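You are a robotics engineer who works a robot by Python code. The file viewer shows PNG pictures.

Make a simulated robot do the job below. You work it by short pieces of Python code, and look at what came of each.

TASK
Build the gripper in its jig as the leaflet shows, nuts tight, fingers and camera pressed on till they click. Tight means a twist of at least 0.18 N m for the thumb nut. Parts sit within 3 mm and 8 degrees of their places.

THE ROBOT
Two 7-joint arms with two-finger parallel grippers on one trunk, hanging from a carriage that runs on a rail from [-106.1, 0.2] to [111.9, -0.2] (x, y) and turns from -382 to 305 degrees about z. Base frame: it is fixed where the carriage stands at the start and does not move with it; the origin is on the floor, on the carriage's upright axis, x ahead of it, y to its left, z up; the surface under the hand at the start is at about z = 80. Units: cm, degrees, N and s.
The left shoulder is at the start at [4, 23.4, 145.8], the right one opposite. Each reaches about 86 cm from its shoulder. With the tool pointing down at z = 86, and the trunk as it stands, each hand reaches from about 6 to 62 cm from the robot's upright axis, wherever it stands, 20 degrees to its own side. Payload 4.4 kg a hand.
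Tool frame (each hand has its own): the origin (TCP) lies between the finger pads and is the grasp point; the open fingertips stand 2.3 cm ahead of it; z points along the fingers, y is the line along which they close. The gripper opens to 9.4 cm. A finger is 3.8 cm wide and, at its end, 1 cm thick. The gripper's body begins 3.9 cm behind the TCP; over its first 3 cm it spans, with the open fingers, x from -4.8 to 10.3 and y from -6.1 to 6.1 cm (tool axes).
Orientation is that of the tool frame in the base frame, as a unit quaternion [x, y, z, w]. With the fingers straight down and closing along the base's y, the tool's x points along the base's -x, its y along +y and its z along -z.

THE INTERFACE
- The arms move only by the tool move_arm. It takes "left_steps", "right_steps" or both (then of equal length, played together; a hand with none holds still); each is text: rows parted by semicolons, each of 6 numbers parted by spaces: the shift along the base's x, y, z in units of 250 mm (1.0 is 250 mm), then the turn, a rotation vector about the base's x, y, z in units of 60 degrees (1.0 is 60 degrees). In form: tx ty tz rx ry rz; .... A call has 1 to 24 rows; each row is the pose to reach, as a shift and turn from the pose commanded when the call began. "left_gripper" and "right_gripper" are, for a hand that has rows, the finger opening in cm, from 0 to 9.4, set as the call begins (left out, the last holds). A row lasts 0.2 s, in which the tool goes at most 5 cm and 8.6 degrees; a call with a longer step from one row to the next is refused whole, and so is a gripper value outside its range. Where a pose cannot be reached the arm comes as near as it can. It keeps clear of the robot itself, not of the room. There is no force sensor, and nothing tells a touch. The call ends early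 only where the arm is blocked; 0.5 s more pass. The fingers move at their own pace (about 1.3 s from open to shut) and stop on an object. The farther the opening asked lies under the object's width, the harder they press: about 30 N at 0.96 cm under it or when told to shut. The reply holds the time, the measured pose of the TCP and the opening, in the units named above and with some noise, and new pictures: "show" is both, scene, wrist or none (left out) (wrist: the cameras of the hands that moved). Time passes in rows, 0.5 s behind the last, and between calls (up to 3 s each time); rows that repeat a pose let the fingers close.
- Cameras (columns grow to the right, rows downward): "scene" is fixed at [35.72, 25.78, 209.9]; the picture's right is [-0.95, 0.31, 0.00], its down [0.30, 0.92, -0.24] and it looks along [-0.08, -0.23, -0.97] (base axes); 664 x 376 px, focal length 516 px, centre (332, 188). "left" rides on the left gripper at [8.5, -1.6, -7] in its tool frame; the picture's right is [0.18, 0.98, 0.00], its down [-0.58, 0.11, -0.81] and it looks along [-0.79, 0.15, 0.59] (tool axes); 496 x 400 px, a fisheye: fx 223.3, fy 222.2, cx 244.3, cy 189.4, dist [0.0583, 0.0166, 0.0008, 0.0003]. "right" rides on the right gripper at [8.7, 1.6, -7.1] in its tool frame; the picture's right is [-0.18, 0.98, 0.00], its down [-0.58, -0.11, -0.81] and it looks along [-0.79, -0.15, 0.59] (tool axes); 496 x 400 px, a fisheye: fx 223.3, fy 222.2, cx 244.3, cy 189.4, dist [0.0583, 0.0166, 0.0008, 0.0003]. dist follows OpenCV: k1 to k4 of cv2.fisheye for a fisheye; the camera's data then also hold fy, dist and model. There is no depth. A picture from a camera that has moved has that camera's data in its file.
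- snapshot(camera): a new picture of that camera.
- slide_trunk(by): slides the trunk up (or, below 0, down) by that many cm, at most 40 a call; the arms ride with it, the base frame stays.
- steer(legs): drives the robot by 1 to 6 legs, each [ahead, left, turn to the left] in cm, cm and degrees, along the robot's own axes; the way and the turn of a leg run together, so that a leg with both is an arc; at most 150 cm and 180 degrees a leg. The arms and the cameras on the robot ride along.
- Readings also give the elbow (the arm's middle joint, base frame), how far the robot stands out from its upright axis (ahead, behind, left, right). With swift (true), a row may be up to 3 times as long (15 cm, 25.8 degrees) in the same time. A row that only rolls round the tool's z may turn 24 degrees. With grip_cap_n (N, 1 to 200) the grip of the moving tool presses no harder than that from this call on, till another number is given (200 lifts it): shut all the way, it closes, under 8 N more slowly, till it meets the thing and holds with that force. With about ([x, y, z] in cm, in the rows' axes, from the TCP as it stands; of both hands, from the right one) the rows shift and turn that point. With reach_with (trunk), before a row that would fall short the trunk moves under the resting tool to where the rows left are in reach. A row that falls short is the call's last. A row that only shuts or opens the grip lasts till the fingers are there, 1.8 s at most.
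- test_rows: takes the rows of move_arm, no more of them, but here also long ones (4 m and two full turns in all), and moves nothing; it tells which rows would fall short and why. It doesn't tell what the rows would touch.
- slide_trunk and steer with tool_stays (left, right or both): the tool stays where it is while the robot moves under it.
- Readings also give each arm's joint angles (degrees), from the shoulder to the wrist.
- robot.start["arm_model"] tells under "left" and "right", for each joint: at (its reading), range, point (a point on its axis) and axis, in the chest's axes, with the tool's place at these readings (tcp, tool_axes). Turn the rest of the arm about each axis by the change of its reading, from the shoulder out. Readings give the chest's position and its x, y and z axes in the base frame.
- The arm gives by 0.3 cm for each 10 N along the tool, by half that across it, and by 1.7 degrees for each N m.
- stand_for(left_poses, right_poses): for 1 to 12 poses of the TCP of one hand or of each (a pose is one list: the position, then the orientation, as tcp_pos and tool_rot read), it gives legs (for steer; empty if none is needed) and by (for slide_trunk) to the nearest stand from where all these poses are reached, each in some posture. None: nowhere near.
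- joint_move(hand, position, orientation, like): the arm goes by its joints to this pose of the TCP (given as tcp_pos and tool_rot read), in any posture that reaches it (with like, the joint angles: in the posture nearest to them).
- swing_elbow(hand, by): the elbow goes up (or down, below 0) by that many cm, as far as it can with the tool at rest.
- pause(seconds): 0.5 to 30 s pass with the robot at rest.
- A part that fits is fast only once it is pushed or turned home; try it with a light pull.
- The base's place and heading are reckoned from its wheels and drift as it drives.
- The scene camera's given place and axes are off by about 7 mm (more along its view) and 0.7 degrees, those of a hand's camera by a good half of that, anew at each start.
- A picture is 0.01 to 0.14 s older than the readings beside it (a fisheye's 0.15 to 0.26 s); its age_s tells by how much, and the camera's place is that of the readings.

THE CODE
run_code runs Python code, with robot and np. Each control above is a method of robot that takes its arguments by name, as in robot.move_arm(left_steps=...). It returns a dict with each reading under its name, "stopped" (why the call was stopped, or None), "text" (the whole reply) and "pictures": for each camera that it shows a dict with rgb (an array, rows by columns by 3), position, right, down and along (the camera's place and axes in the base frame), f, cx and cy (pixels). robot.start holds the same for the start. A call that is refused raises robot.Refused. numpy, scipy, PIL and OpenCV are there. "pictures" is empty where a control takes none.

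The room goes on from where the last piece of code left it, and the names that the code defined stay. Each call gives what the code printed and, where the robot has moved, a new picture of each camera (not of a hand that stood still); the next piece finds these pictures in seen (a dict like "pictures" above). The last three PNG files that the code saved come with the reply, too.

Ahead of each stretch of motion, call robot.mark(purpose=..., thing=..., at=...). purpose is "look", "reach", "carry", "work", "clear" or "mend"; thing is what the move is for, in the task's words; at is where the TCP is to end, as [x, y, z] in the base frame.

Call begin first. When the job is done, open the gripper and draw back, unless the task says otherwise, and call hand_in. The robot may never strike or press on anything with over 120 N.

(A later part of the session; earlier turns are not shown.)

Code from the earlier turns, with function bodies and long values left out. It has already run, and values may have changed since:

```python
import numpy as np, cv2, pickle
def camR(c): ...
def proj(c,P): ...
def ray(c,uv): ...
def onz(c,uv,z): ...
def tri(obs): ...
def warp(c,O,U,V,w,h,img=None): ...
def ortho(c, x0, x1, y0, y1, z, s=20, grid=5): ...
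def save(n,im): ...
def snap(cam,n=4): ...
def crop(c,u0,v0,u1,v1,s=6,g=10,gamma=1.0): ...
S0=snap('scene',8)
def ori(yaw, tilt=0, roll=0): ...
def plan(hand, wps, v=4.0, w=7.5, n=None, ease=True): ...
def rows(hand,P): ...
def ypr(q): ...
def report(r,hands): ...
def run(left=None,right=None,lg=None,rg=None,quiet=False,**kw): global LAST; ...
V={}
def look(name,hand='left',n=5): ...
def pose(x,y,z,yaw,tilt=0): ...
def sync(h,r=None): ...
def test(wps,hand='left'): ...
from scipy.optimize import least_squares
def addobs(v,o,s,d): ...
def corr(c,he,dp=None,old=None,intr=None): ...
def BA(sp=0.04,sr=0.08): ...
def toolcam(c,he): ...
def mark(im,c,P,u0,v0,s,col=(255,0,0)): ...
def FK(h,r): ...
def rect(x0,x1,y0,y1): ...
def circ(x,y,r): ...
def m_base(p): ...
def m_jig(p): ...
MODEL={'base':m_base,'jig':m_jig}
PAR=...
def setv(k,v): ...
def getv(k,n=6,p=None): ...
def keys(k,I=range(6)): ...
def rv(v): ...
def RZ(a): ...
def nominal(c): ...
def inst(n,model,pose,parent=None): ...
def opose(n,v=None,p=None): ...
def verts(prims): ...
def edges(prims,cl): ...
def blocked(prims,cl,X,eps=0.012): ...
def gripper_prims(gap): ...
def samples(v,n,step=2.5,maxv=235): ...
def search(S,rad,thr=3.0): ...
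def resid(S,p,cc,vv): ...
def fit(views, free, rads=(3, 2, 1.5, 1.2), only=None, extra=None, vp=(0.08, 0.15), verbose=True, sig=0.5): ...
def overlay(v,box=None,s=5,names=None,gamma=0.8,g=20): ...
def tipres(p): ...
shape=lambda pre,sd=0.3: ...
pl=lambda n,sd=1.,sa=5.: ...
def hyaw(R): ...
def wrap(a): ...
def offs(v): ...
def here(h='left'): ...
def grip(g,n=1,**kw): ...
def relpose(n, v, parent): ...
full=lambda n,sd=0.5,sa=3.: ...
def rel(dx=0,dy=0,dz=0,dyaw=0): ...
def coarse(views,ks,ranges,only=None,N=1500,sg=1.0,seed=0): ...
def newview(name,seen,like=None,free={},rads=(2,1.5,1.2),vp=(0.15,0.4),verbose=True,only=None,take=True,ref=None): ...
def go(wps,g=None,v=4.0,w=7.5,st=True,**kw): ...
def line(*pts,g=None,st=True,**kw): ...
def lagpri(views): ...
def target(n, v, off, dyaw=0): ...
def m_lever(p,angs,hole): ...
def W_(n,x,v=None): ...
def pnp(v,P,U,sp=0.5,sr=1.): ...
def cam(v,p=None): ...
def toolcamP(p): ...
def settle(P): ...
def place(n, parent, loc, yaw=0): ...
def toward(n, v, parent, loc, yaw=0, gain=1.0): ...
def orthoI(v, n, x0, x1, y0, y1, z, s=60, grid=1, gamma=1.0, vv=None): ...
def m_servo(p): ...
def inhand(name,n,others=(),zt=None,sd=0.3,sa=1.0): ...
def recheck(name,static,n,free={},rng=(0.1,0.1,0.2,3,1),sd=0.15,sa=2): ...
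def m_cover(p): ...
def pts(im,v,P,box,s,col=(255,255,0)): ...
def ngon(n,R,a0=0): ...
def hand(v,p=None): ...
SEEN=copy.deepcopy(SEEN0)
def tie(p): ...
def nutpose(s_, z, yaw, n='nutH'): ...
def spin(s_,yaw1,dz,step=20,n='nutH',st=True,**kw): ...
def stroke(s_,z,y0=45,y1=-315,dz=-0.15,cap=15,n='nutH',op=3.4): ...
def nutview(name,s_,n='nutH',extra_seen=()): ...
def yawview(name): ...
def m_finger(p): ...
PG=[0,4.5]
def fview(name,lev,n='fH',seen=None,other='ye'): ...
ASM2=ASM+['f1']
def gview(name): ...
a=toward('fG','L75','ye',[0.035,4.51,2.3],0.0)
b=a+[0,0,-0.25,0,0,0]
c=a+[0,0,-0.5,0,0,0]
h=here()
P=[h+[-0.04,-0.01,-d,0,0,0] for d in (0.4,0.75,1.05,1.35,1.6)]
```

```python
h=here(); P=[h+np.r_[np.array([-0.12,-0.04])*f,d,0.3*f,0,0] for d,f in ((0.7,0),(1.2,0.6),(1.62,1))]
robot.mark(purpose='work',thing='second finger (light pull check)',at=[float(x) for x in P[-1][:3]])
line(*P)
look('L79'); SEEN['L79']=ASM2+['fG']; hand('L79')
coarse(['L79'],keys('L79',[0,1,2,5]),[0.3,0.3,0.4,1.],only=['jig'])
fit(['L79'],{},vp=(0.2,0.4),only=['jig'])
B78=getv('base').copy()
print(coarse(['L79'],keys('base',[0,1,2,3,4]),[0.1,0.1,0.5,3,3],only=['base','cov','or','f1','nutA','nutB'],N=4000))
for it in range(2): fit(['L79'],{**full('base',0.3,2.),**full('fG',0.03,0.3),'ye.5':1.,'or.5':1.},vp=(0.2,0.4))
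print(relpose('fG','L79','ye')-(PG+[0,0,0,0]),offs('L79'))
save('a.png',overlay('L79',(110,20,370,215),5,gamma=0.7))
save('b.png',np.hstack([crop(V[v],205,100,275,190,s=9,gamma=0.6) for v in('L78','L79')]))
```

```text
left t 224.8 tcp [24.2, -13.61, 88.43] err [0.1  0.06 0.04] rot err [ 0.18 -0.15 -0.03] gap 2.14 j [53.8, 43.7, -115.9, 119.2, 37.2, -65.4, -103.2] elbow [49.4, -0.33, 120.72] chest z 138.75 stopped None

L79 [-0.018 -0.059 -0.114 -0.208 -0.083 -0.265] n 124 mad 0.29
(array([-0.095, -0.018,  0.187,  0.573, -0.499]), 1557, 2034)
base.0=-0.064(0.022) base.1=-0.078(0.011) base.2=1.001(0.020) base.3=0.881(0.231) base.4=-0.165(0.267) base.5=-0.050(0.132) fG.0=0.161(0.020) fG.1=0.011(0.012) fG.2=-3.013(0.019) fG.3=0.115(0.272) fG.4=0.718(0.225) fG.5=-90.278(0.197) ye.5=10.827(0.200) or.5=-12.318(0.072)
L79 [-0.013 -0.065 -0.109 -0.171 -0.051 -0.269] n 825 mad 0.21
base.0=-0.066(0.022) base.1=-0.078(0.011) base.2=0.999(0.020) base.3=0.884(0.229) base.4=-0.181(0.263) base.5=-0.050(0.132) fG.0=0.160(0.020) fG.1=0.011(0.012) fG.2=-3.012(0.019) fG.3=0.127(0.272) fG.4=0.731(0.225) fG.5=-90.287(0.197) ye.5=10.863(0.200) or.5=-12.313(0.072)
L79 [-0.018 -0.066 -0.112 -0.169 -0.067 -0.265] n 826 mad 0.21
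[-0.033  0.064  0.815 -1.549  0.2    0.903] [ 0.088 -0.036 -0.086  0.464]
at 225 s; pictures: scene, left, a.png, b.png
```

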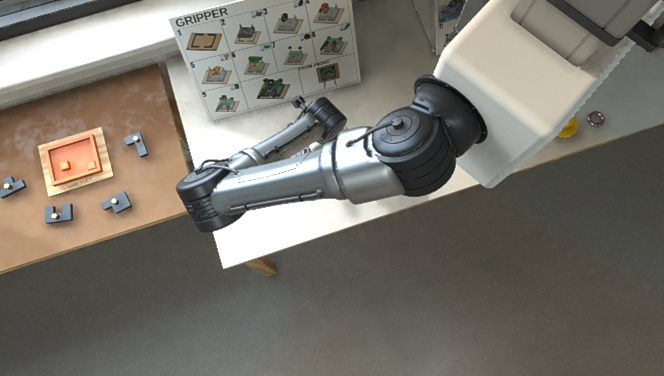

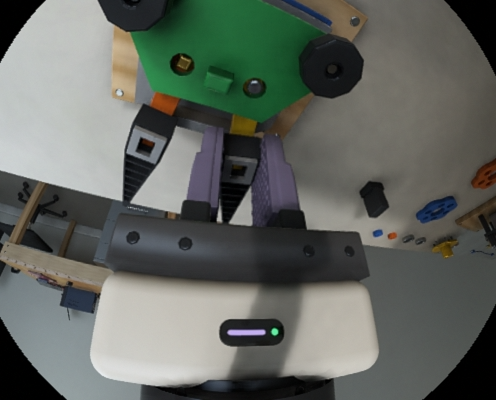

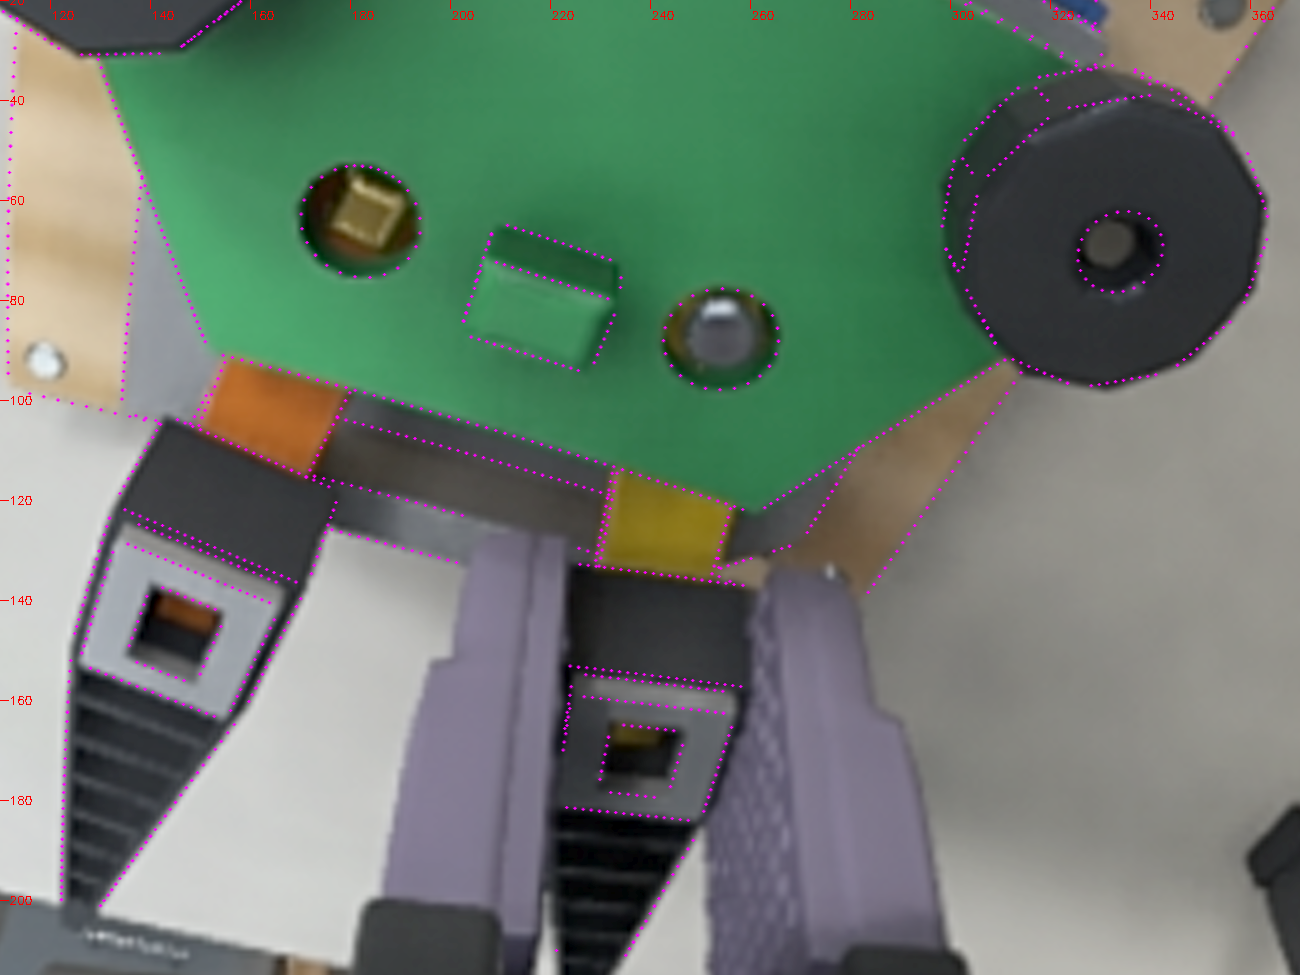

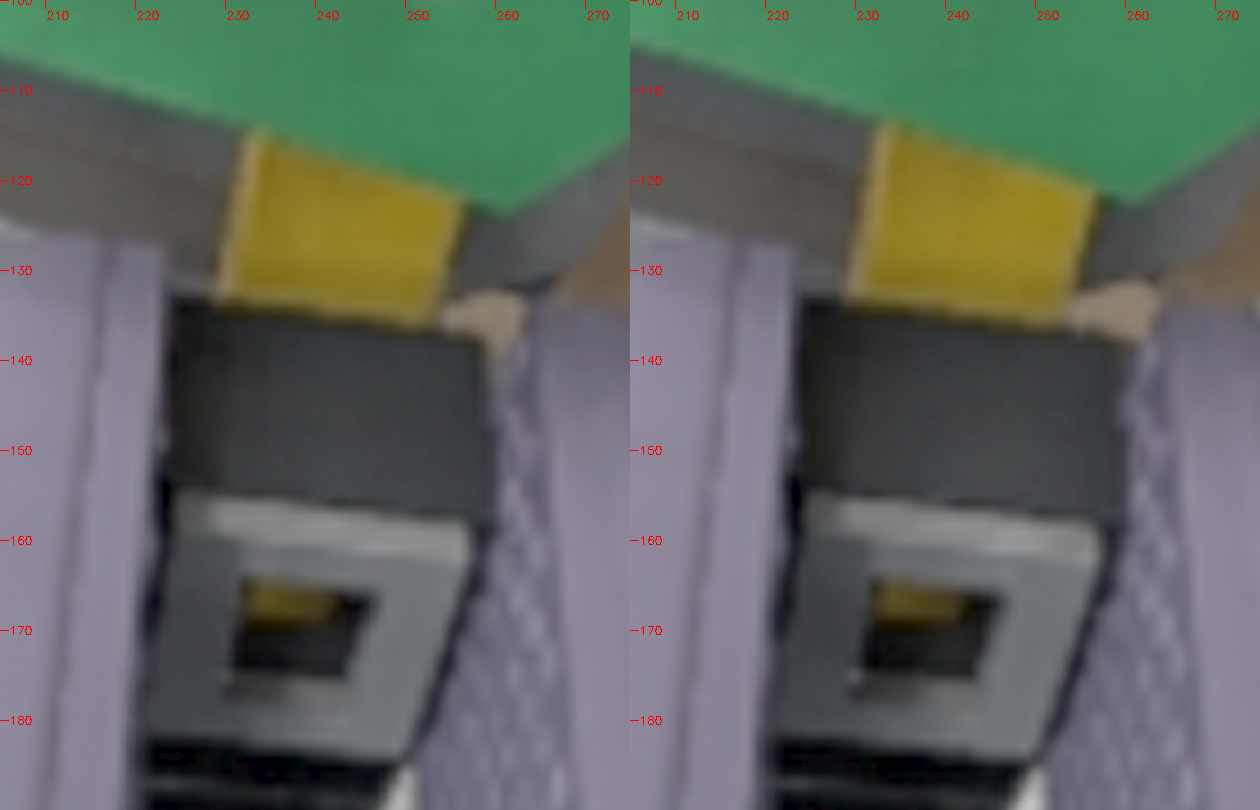

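```python
ims=[];names=[]
for v in V:
    if not v.startswith('L'): continue
    try:
        hand(v); c=cam(v)
    except Exception as e: continue
    P=np.array([4,-9.5,82.]); u=proj(c,P[None])[0]; d=np.linalg.norm(c['position']-P)
    if 25<u[0]<470 and 20<u[1]<(215 if 100<u[0]<380 else 330) and d<30:
        r=223/d*3.6
        im=crop(V[v],u[0]-r,u[1]-r,u[0]+r,u[1]+r,s=140/r,g=0,gamma=0.55); im=cv2.resize(im,(280,280))
        cv2.putText(im,'%s d%.0f az%.0f'%(v,d,np.degrees(np.arctan2(*(c['position']-P)[[1,0]]))),(2,14),0,0.5,(255,0,0),1); ims.append(im); names.append(v)
print(names)
while len(ims)%5: ims.append(np.zeros((280,280,3),np.uint8))
G=np.vstack([np.hstack(ims[i:i+5]) for i in range(0,len(ims),5)])
save('a.png',G)
```

```text
['L39', 'L40', 'L41', 'L42', 'L43', 'L44', 'L45', 'L46', 'L47', 'L49', 'L72']
at 225 s; pictures: a.png
```

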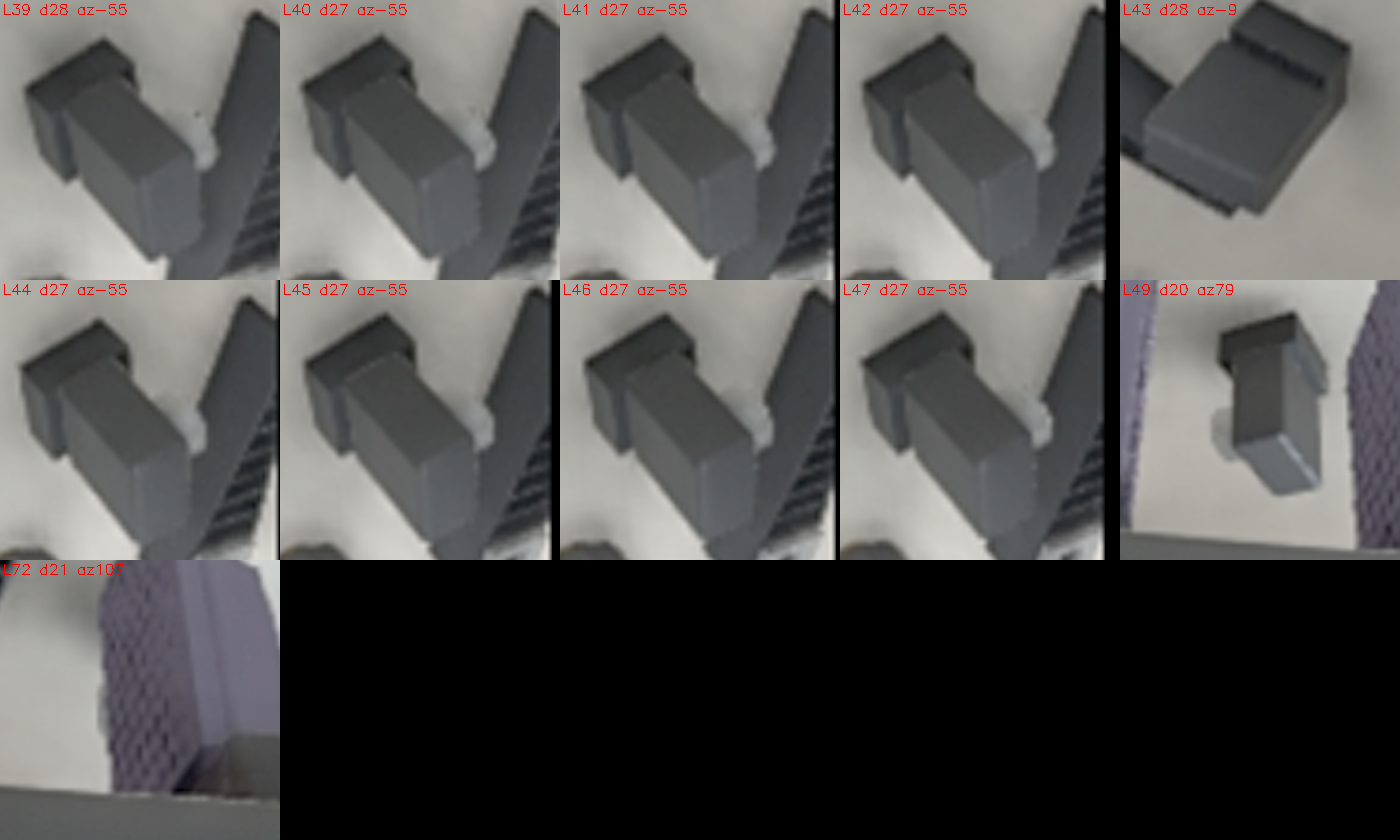

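```python
ims=[];names=[]
for v in V:
    if not v.startswith('L') or v in('L40','L41','L42','L44','L45','L46','L47','L72'): continue
    try:
        hand(v); c=cam(v)
    except Exception as e: continue
    P=np.array([4,-9.5,82.]); u=proj(c,P[None])[0]; d=np.linalg.norm(c['position']-P)
    if 8<u[0]<488 and 8<u[1]<(225 if 100<u[0]<380 else 350) and d<42:
        r=223/d*3.8
        im=crop(V[v],u[0]-r,u[1]-r,u[0]+r,u[1]+r,s=140/r,g=0,gamma=0.55); im=cv2.resize(im,(200,200))
        cv2.putText(im,'%s d%.0f az%.0f'%(v,d,np.degrees(np.arctan2(*(c['position']-P)[[1,0]]))),(2,14),0,0.5,(255,0,0),1); ims.append(im); names.append(v)
print(names)
while len(ims)%7: ims.append(np.zeros((200,200,3),np.uint8))
G=np.vstack([np.hstack(ims[i:i+7]) for i in range(0,len(ims),7)])
save('a.png',G)
save('b.png',crop(S0,300,10,480,130,s=7,g=20,gamma=0.8))
```

```text
['L33', 'L39', 'L43', 'L48', 'L49', 'L50', 'L54', 'L55', 'L57', 'L58', 'L59', 'L60', 'L61', 'L62', 'L74', 'L75', 'L76', 'L77', 'L78', 'L79']
at 225 s; pictures: a.png, b.png
```

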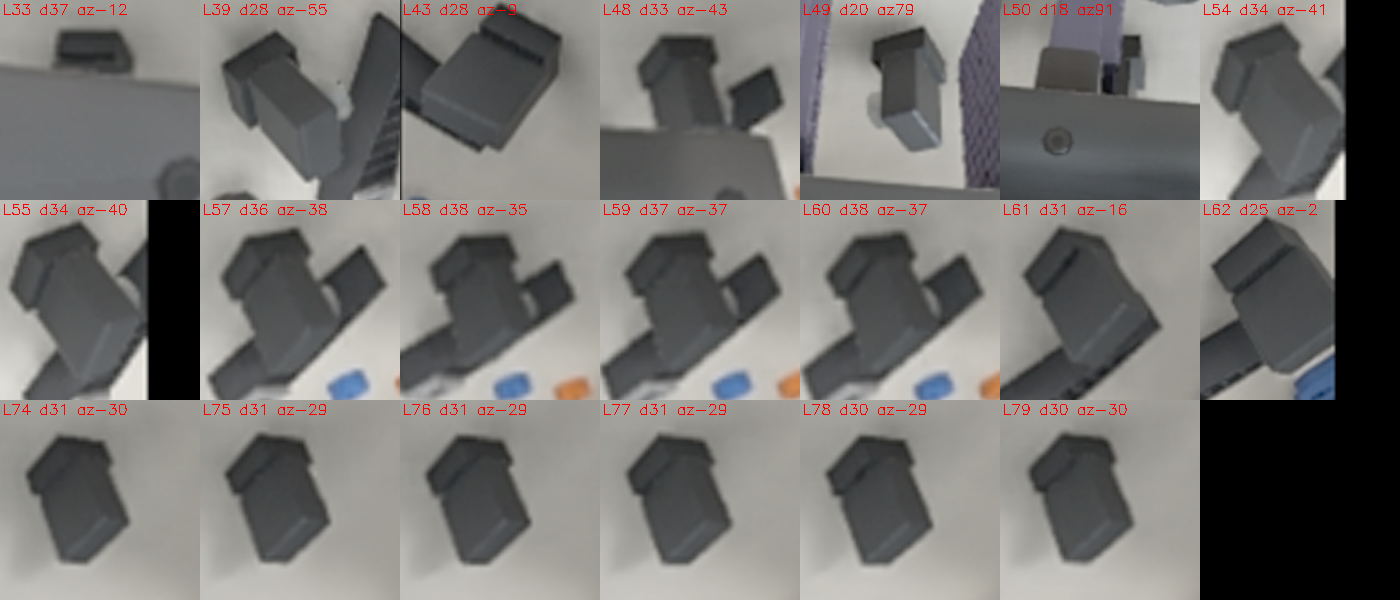

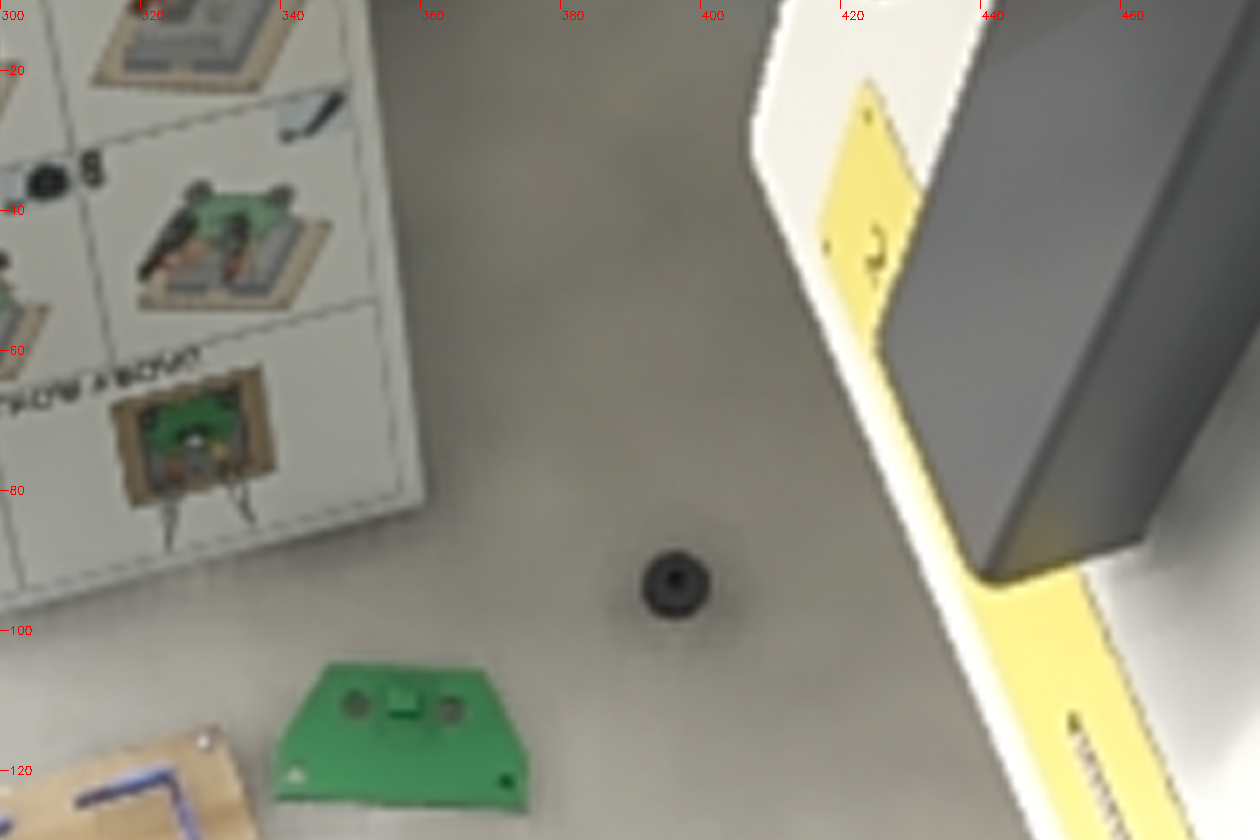

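```python
for v in V:
    try: c=cam(v) if v.startswith('L') else V[v]
    except Exception: continue
    P=np.array([24.,-35.,86.]); u=proj(c,P[None])[0]; d=np.linalg.norm(c['position']-P)
    if 8<u[0]<488 and 8<u[1]<(215 if 100<u[0]<380 else 350): print(v,round(d),np.round(u),end=' | ')
save('a.png',np.hstack([crop(V['L49'],205,150,275,220,s=10,g=10,gamma=0.5),crop(V['L39'],*(lambda u:(u[0]-35,u[1]-35,u[0]+35,u[1]+35))(np.round(proj(cam('L39'),np.array([[4,-9.5,82.]]))[0])),s=10,g=10,gamma=0.5)]))
save('b.png',np.hstack([crop(V[v],*(lambda u:(u[0]-35,u[1]-35,u[0]+35,u[1]+35))(np.round(proj(cam(v),np.array([[4,-9.5,82.]]))[0])),s=10,g=10,gamma=0.5) for v in('L43','L79')]))
```

```text
L1 36 [ 93. 134.] | R1 30 [258.  99.] | L2 36 [163. 211.] | L3 36 [163. 212.] | L11 45 [ 39. 241.] | L12 50 [ 27. 246.] | L13 50 [ 20. 266.] | L33 25 [403. 185.] | L34 25 [404. 187.] | L35 25 [406. 192.] | L36 24 [410. 203.] | L37 33 [396. 257.] |
at 225 s; pictures: a.png, b.png
```

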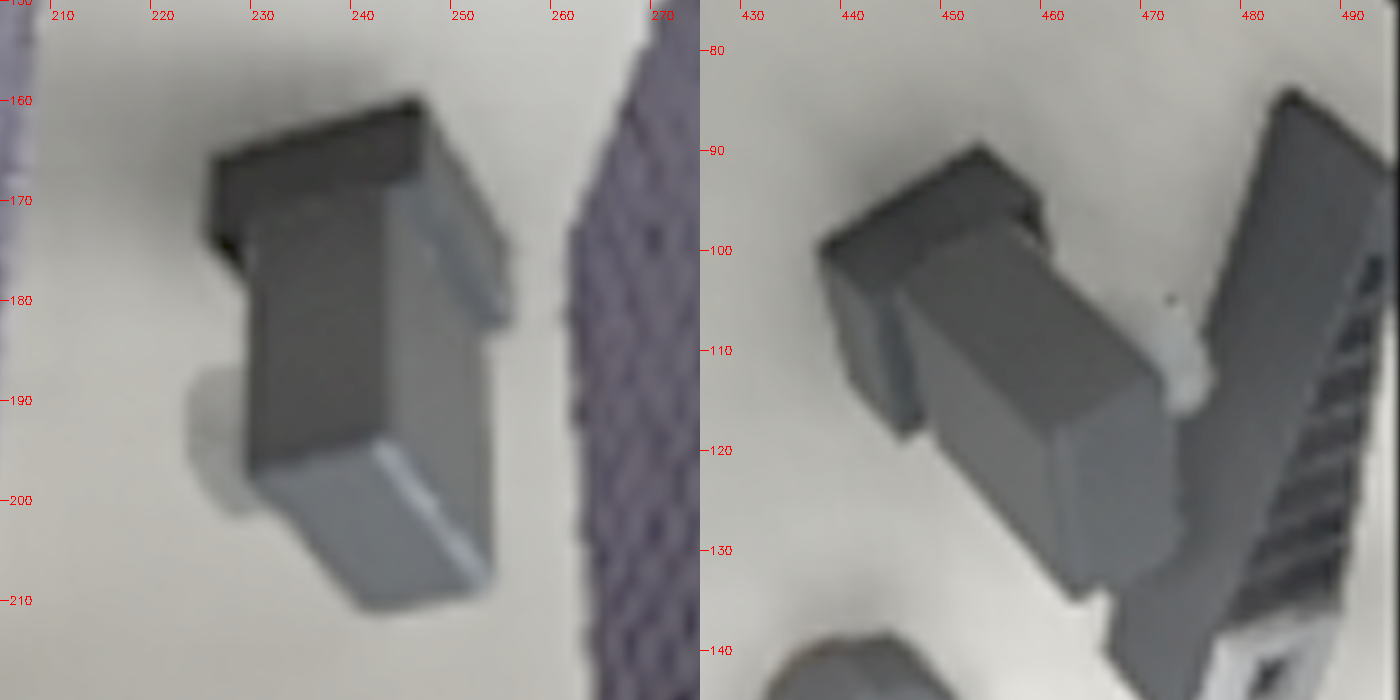

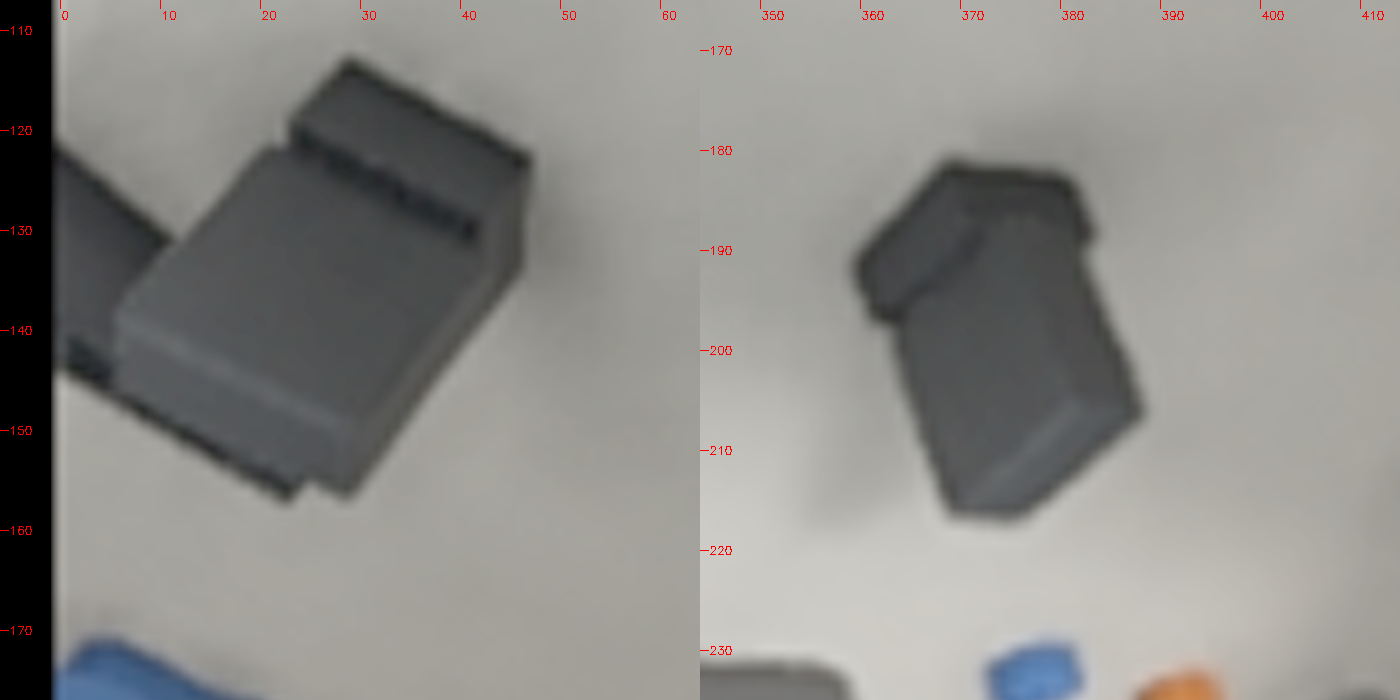

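```python
PAR.update({'cm.a':1.2,'cm.b':1.0,'cm.h':1.0,'cm.w':1.3,'cm.d':0.65,'cm.H':3.0})
MODEL['cfoot']=lambda p:[(rect(-p['cm.a'],p['cm.a'],-p['cm.b'],p['cm.b']),0,p['cm.h'],'tbvo')]
MODEL['cbody']=lambda p:[(rect(-p['cm.w'],p['cm.w'],-p['cm.d'],p['cm.d']),0,p['cm.H'],'tvo')]
inst('cf','cfoot',[4.3,-9.6,0,0,0,105],None); inst('cb','cbody',[0,0,1.0,-10,0,0],'cf')
# local +y = lens (world about -x), local +x = world +y
ob=[('L49','cf',(1,1,0),(226.0,165.7)),('L49','cf',(1,-1,0),(246.8,159.5)),('L49','cf',(-1,-1,0),(256,174.5)),('L49','cf',(-1,-1,1),(256,182.5)),('L49','cf',(1,1,1),(225.3,174.5)),
('L49','cb',(1,1,1),(229.7,197.3)),('L49','cb',(1,-1,1),(243,193.7)),('L49','cb',(-1,-1,1),(254.5,208.5)),('L49','cb',(-1,1,1),(241,211.3)),('L49','cb',(1,-1,0),(243.7,168.5)),('L49','cb',(1,1,0),(230,172)),
('L39','cf',(-1,-1,0),(437.7,99.7)),('L39','cf',(-1,1,0),(454,89.2)),('L39','cf',(1,-1,0),(441,113)),('L39','cf',(1,-1,1),(446.3,119.3)),
('L39','cb',(-1,-1,1),(461,118)),('L39','cb',(-1,1,1),(472,112)),('L39','cb',(1,-1,1),(463.5,135.3)),('L39','cb',(1,1,1),(474,129.5)),('L39','cb',(-1,-1,0),(445.7,103.7)),
('L43','cf',(1,-1,0),(29,112.7)),('L43','cf',(-1,-1,0),(47.3,122.5)),('L43','cf',(1,-1,1),(22.7,119.3)),('L43','cb',(1,-1,1),(5.5,137.5)),('L43','cb',(-1,-1,1),(28.5,149.5)),('L43','cb',(-1,1,1),(29,157)),
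('L79','cf',(-1,-1,0),(368.8,180.7)),('L79','cf',(1,-1,0),(359.2,191.5)),('L79','cf',(-1,1,0),(381,182.5)),('L79','cb',(-1,1,1),(388.6,206.3)),('L79','cb',(1,-1,1),(369,216.7)),('L79','cb',(1,1,1),(376,217.2))]
ks=['cm.a','cm.b','cm.h','cm.w','cm.d','cm.H','cf.0','cf.1','cf.5','cb.1','cb.2','cb.3']
vs=['L49','L39','L43','L79']
def F(x):
    p=dict(PAR); p.update(zip(ks,x)); r=[]; sh=dict(zip(vs,x[len(ks):].reshape(-1,2)))
    for v,n,s,u in ob:
        d=[p['cm.a'],p['cm.b'],p['cm.h']] if n=='cf' else [p['cm.w'],p['cm.d'],p['cm.H']]
        T,R=opose(n,v,p); r+=list(proj(cam(v,p),(T+R@(np.array(s)*d))[None])[0]+sh[v]-u)
    return np.r_[r,x[len(ks):]*0.3]
s_=least_squares(F,np.r_[[PAR[k] for k in ks],np.zeros(8)]); PAR.update(zip(ks,s_.x)); print(dict(zip(ks,np.round(s_.x,2))),np.round(s_.x[len(ks):],1),np.round(np.std(s_.fun),2))
CV=['L49','L39','L43','L79','L62','L74','L55']
SEENK={v:list(SEEN[v]) for v in CV}; PV={v:getv(v).copy() for v in CV}
for v in CV: SEEN[v]=['cf','cb']
for v in CV: print(v,coarse([v],keys(v,[0,1,2]),[0.3,0.3,0.3]))
for it in range(2): fit(CV,{**{k:0.15 for k in ks if k not in('cf.5','cb.3')},'cf.5':3,'cb.3':3},vp=(0.15,0.25),rads=(1.5,1.2))
save('a.png',np.hstack([cv2.resize(overlay(v,(lambda u:(u[0]-35,u[1]-35,u[0]+35,u[1]+35))(np.round(proj(cam(v),np.array([[4,-9.5,82.]]))[0])),10,gamma=0.55),(470,470)) for v in CV[:3]]))
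for v in CV: SEEN[v]=SEENK[v]; setv(v,PV[v])
```

```text
{'cm.a': np.float64(1.14), 'cm.b': np.float64(1.06), 'cm.h': np.float64(1.06), 'cm.w': np.float64(1.31), 'cm.d': np.float64(0.63), 'cm.H': np.float64(2.62), 'cf.0': np.float64(4.41), 'cf.1': np.float64(-9.2), 'cf.5': np.float64(102.85), 'cb.1': np.float64(-0.14), 'cb.2': np.float64(1.13), 'cb.3': np.float64(-0.85)} [-0.2 -0.   1.  -0.6 -0.8 -1.2 -0.4  0.1] 0.33
L49 (array([-0.097, -0.258, -0.254]), 215, 221)
L39 (array([-0.162,  0.395, -0.389]), 156, 166)
L43 (array([-0.047, -0.067,  0.055]), 152, 167)
L79 (array([ 0.148, -0.047,  0.22 ]), 129, 133)
L62 (array([-0.353,  0.03 , -0.044]), 148, 153)
L74 (array([-0.196, -0.067,  0.106]), 115, 126)
L55 (array([-0.455,  0.293, -0.014]), 100, 115)
cm.a=1.181(0.013) cm.b=1.076(0.011) cm.h=1.093(0.022) cm.w=1.323(0.012) cm.d=0.652(0.009) cm.H=2.638(0.107) cf.0=4.511(0.075) cf.1=-9.061(0.065) cb.1=-0.089(0.021) cb.2=1.155(0.107) cf.5=102.631(0.403) cb.3=0.540(0.610)
L49 [ 0.082  0.059 -0.053 -0.042 -0.064  0.061] n 64 mad 0.11
L39 [ 0.07   0.087 -0.038 -0.03  -0.006 -0.145] n 52 mad 0.19
L43 [-0.048 -0.017 -0.004 -0.003  0.003  0.065] n 58 mad 0.14
L79 [ 0.089  0.048 -0.062 -0.009 -0.087 -0.076] n 35 mad 0.12
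L62 [ 0.043  0.101 -0.038  0.036 -0.045 -0.083] n 50 mad 0.12
L74 [ 0.014  0.017  0.079  0.01   0.056 -0.031] n 32 mad 0.10
L55 [-0.351 -0.43  -0.097 -0.215 -0.005  0.746] n 40 mad 0.12
cm.a=1.181(0.013) cm.b=1.075(0.011) cm.h=1.093(0.021) cm.w=1.323(0.012) cm.d=0.652(0.009) cm.H=2.636(0.107) cf.0=4.529(0.075) cf.1=-9.036(0.065) cb.1=-0.084(0.021) cb.2=1.153(0.107) cf.5=102.567(0.407) cb.3=0.724(0.614)
L49 [ 0.099  0.069 -0.067 -0.038 -0.057  0.059] n 64 mad 0.13
L39 [ 0.085  0.101 -0.033 -0.021 -0.014 -0.162] n 50 mad 0.21
L43 [-0.042  0.001 -0.008  0.003 -0.004  0.045] n 58 mad 0.13
L79 [ 0.1    0.068 -0.064 -0.009 -0.091 -0.098] n 34 mad 0.13
L62 [ 0.05   0.12  -0.041  0.038 -0.051 -0.099] n 51 mad 0.13
L74 [ 0.026  0.036  0.077  0.019  0.049 -0.049] n 33 mad 0.12
L55 [-0.336 -0.419 -0.094 -0.208 -0.009  0.725] n 39 mad 0.12
at 225 s; pictures: a.png
```

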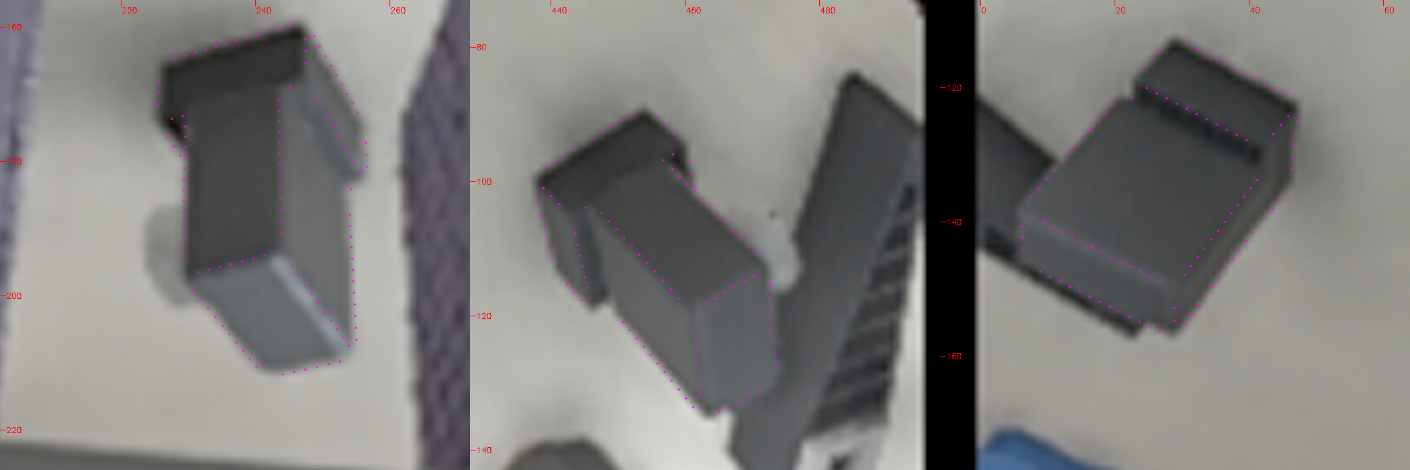

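```python
PAR['cb.3']=0.; PAR['cb.1']=-0.1; PAR['cf.0']=4.45; PAR['cf.1']=-9.15
PAR['base.2']=0.844; PAR['base.3']=0; PAR['base.4']=0
h=here(); seat=h+[-0.05,0,-0.62,0.2,0,0]
robot.mark(purpose='clear',thing='second finger',at=[float(h[0]),float(h[1]),90.8])
line(h+[-0.05,0,-0.35,0.2,0,0],seat,st=False)
grip(4.1)
inst('f2','finger',[0,4.5,0.76,0,0,0],'ye'); ASM3=ASM2+['f2']
KOFF=[0.1,0,-4.15]
t=target('cf',None,KOFF,90.7); t[3]-=PAR['yo.0']; print(t)
robot.mark(purpose='reach',thing='camera',at=[float(x) for x in t[:3]])
go([(seat[0],seat[1],89.8,seat[3]),(seat[0]-1.5,seat[1]+0.3,91.0,seat[3]+5),(9,-10,90,t[3]-18),(t[0],t[1],87.3,t[3])])
newview('L80',['cf','cb'],vp=(0.08,0.2),free=pl('cf',0.3,1.5))
print(offs('L80'))
save('a.png',overlay('L80',(170,70,310,200),7,gamma=0.6))
```

```text
left t 225.5 tcp [24.2, -13.55, 88.03] err [0.15 0.12 0.26] rot err [-0.22 -0.27 -0.32] gap 2.14 j [53.3, 43.6, -115.9, 118.8, 36.4, -65.0, -103.0] elbow [48.86, -0.29, 120.37] chest z 138.79 stopped None
left t 226.2 tcp [23.91, -13.67, 87.84] err [-0.14  0.    0.07] rot err [-0.06 -0.25  0.25] gap 4.09 j [53.1, 43.5, -115.8, 118.4, 36.4, -64.9, -102.7] elbow [49.06, -0.17, 120.28] chest z 138.76 stopped None
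[   4.547   -9.127   84.055 -167.505    0.       0.   ]
left t 229.6 tcp [4.55, -9.24, 87.3] err [ 0.   -0.11  0.  ] rot err [ 0.25 -0.2   0.02] gap 4.09 j [18.3, 24.9, -94.9, 118.7, 16.3, -92.6, -11.3] elbow [34.1, 4.7, 105.23] chest z 138.78 stopped None
cf.0=4.350(0.086) cf.1=-9.183(0.080) cf.5=102.351(0.621)
L80 [ 0.007  0.002 -0.019  0.1   -0.027  0.004] n 78 mad 0.28
[ 0.01  -0.054  0.024  0.76 ]
at 230 s; pictures: scene, left, a.png
```

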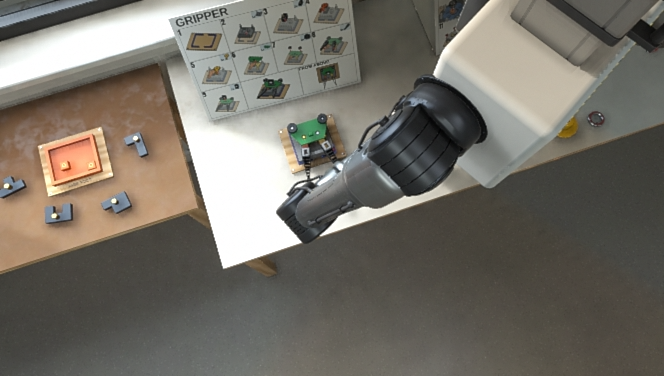

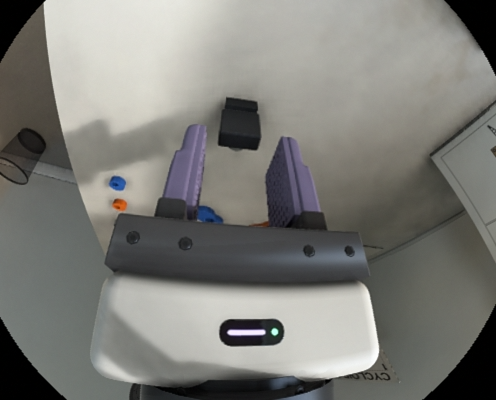

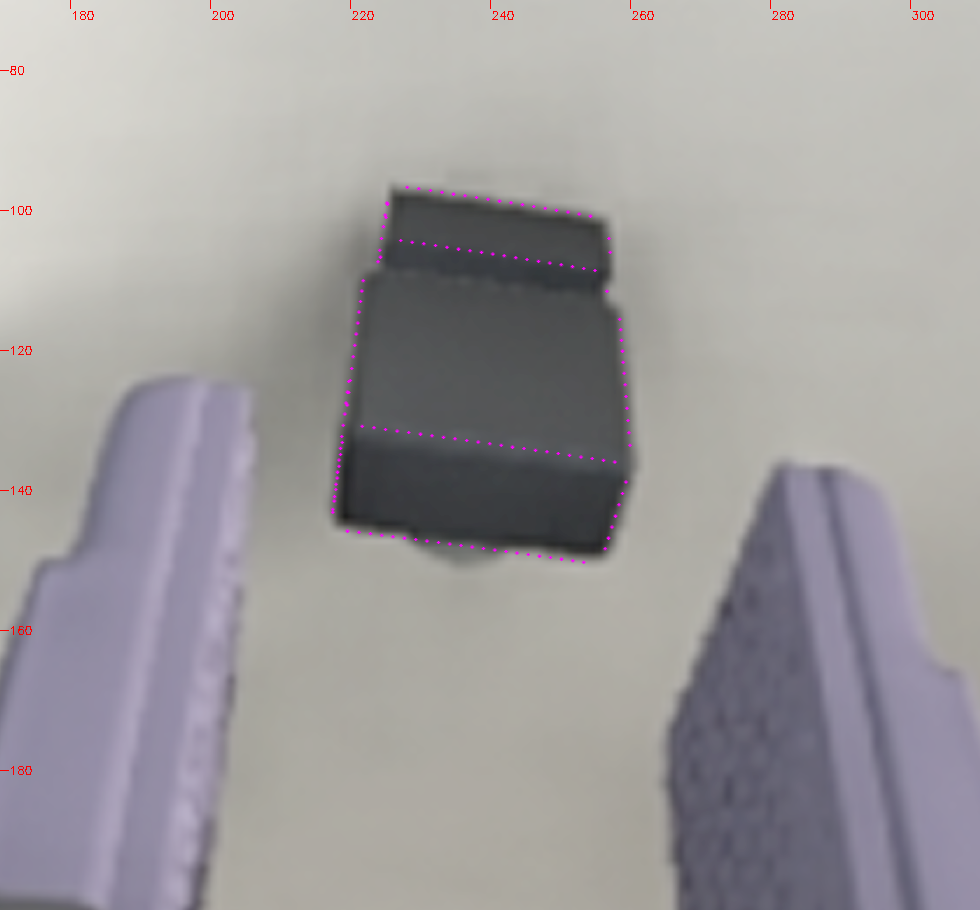

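```python
MODEL['cbody']=lambda p:[(rect(-p['cm.w'],p['cm.w'],-p['cm.d'],p['cm.d']),0,p['cm.H'],'tbvo')]
t=target('cf',None,KOFF,90.7); t[3]-=PAR['yo.0']; t[1]+=0.03; print(t)
robot.mark(purpose='reach',thing='camera',at=[float(x) for x in t[:3]])
go([t[:4]],v=1.8,st=False)
grip(0)
look('L81'); hand('L81')
CF0=getv('cf').copy()
inst('kf','cfoot',relpose('cf','L81','hand'),'hand'); inst('kb','cbody',getv('cb'),'kf'); print(getv('kf'))
SEEN['L81']=['kf','kb']
coarse(['L81'],keys('kf',[0,1,2,5]),[0.3,0.2,0.3,3])
fit(['L81'],full('kf',0.2,1.),vp=(0.1,0.2),rads=(2,1.5,1.2)); print('on table',relpose('kf','L81',None),offs('L81'))
save('a.png',overlay('L81',(180,95,300,205),8,gamma=0.55))
```

```text
[   4.447   -9.13    84.055 -167.72     0.       0.   ]
left t 230.5 tcp [4.45, -9.06, 84.05] err [ 0.    0.07 -0.  ] rot err [ 0.24 -0.09  0.12] gap 4.09 j [17.4, 24.3, -95.5, 112.9, 15.2, -87.5, -12.3] elbow [33.28, 5.18, 104.83] chest z 138.78 stopped None
left t 231.4 tcp [4.45, -9.06, 84.04] err [ 0.    0.07 -0.01] rot err [ 0.13 -0.1   0.12] gap 2.73 j [17.4, 24.3, -95.5, 112.9, 15.1, -87.5, -12.3] elbow [33.27, 5.17, 104.93] chest z 138.78 stopped None
[  0.104   0.07   -4.19    0.116  -0.121 -90.753]
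kf.0=0.002(0.032) kf.1=-0.006(0.016) kf.2=-4.092(0.049) kf.3=0.152(0.626) kf.4=-0.718(0.696) kf.5=-91.029(0.651)
L81 [ 0.  0.  0.  0. -0. -0.] n 69 mad 0.16
on table [  4.432  -9.086   0.098  -0.171   0.574 102.075] [-0.019  0.029  0.04   0.824]
at 231 s; pictures: scene, left, a.png
```

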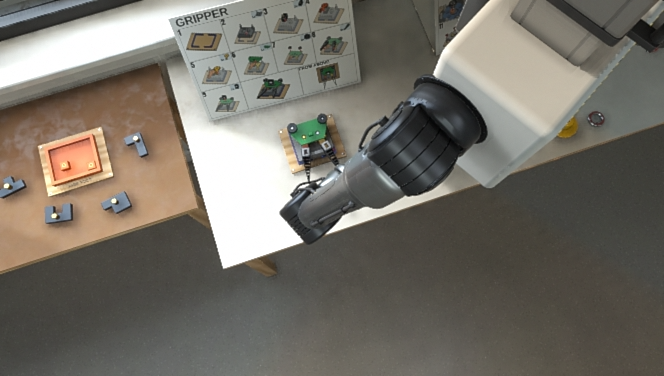

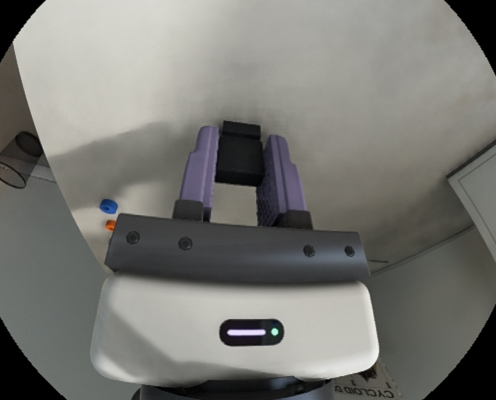

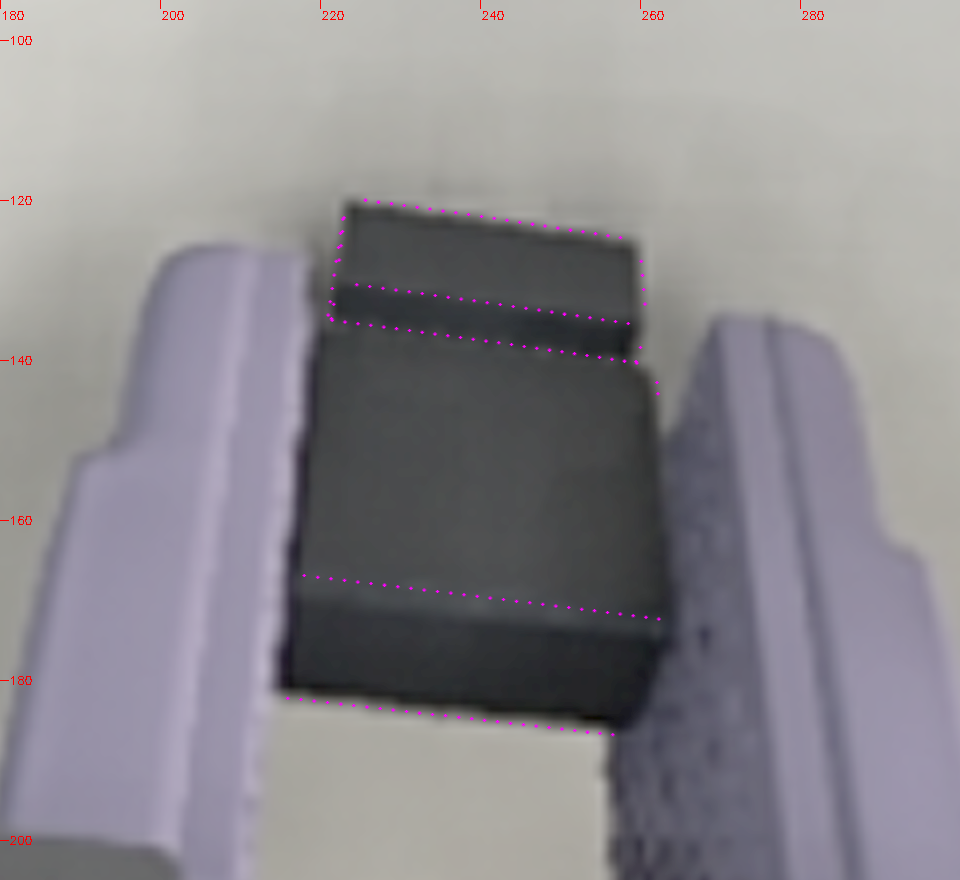

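```python
CV=['L49','L39','L43','L79','L62','L74','L80','L81']
SEENK={v:list(SEEN[v]) for v in CV}; PV={v:getv(v).copy() for v in CV}
inst('cf2','cfoot',[4.40,-9.11,0,0,0,102.2],None); inst('cb2','cbody',getv('cb'),'cf2')
for v in CV: SEEN[v]=['cf','cb']
SEEN['L81']=['cf2','cb2']
def tie2(p): return np.array([(p['cb.1']-p['cb2.1'])/0.002,(p['cb.2']-p['cb2.2'])/0.002,((p['cf.0']-p['cf2.0'])*0.977+(p['cf.1']-p['cf2.1'])*0.213)/0.03])
for it in range(3):
    fit(CV,{**{k:0.1 for k in ['cm.a','cm.b','cm.h','cm.w','cm.d','cm.H','cb.1','cb.2','cb2.1','cb2.2']},**pl('cf',0.2,2),**pl('cf2',0.2,2)},vp=(0.09,0.25),rads=(1.5,1.2),extra=tie2,verbose=(it==2))
x=relpose('cf2','L81','hand'); print(x)
setv('kb',getv('cb')); setv('kf',x)
save('a.png',np.hstack([cv2.resize(overlay(v,(lambda u:(u[0]-40,u[1]-40,u[0]+40,u[1]+40))(np.round(proj(cam(v),np.array([[4.4,-9.1,82.]]))[0])),10,gamma=0.55),(470,470)) for v in ['L49','L80','L81']]))
for v in CV[:-2]: SEEN[v]=SEENK[v]; setv(v,PV[v])
```

```text
cm.a=1.181(0.008) cm.b=1.077(0.011) cm.h=1.088(0.016) cm.w=1.349(0.007) cm.d=0.639(0.008) cm.H=2.677(0.024) cb.1=-0.113(0.014) cb.2=1.129(0.025) cb2.1=-0.113(0.014) cb2.2=1.129(0.025) cf.0=4.404(0.048) cf.1=-9.142(0.046) cf.5=102.537(0.337) cf2.0=4.395(0.053) cf2.1=-9.101(0.083) cf2.5=102.467(0.675)
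L49 [-0.015  0.011 -0.011 -0.019 -0.056  0.054] n 71 mad 0.13
L39 [ 0.008  0.009 -0.011 -0.066  0.035 -0.068] n 55 mad 0.18
L43 [-0.04  -0.057  0.01  -0.02   0.086  0.224] n 69 mad 0.20
L79 [ 0.025 -0.015 -0.027 -0.039 -0.094  0.008] n 38 mad 0.17
L62 [-0.001  0.029 -0.021  0.006 -0.04  -0.084] n 59 mad 0.15
L74 [-0.032 -0.034  0.058 -0.009  0.178  0.091] n 34 mad 0.15
L80 [ 0.051  0.057 -0.02   0.072 -0.092 -0.008] n 91 mad 0.19
L81 [ 0.004  0.001 -0.036  0.031 -0.002 -0.   ] n 68 mad 0.15
[  0.047   0.003  -4.154   0.146  -0.129 -90.637]
at 231 s; pictures: a.png
```

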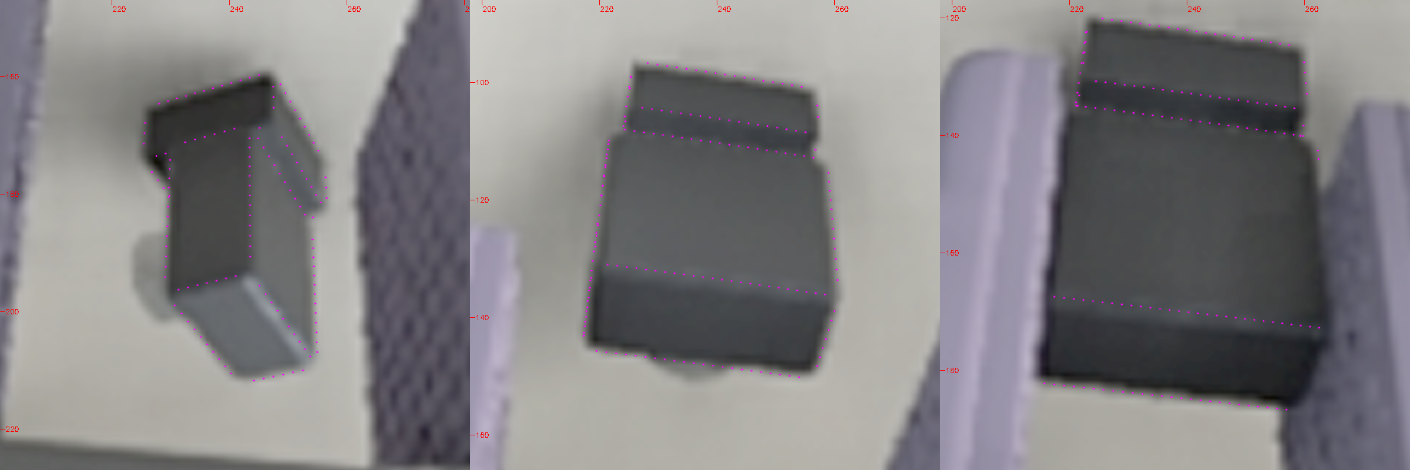

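```python
print({k:round(PAR[k],3) for k in PAR if k.startswith('c.')})
save('a.png',np.hstack([overlay(v,b,12,['cov'],gamma=0.9) for v,b in (('L78',(190,55,245,105)),('L75',(198,45,253,95)))]))
save('b.png',np.hstack([crop(V[v],*b,s=12,gamma=0.9) for v,b in (('L78',(190,55,245,105)),('L75',(198,45,253,95)))]))
```

```text
{'c.a': np.float64(4.79), 'c.t': np.float64(0.435), 'c.y0': np.float64(-4.189), 'c.y1': np.float64(-2.02), 'c.y2': np.float64(1.384), 'c.f': np.float64(2.982), 'c.pa': np.float64(0.61), 'c.pb': np.float64(0.384), 'c.py': np.float64(-0.42), 'c.H': np.float64(1.29), 'c.r': np.float64(0.329), 'c.R': np.float64(0.559), 'c.hx': np.float64(1.786), 'c.hy': np.float64(-0.4)}
at 231 s; pictures: a.png, b.png
```

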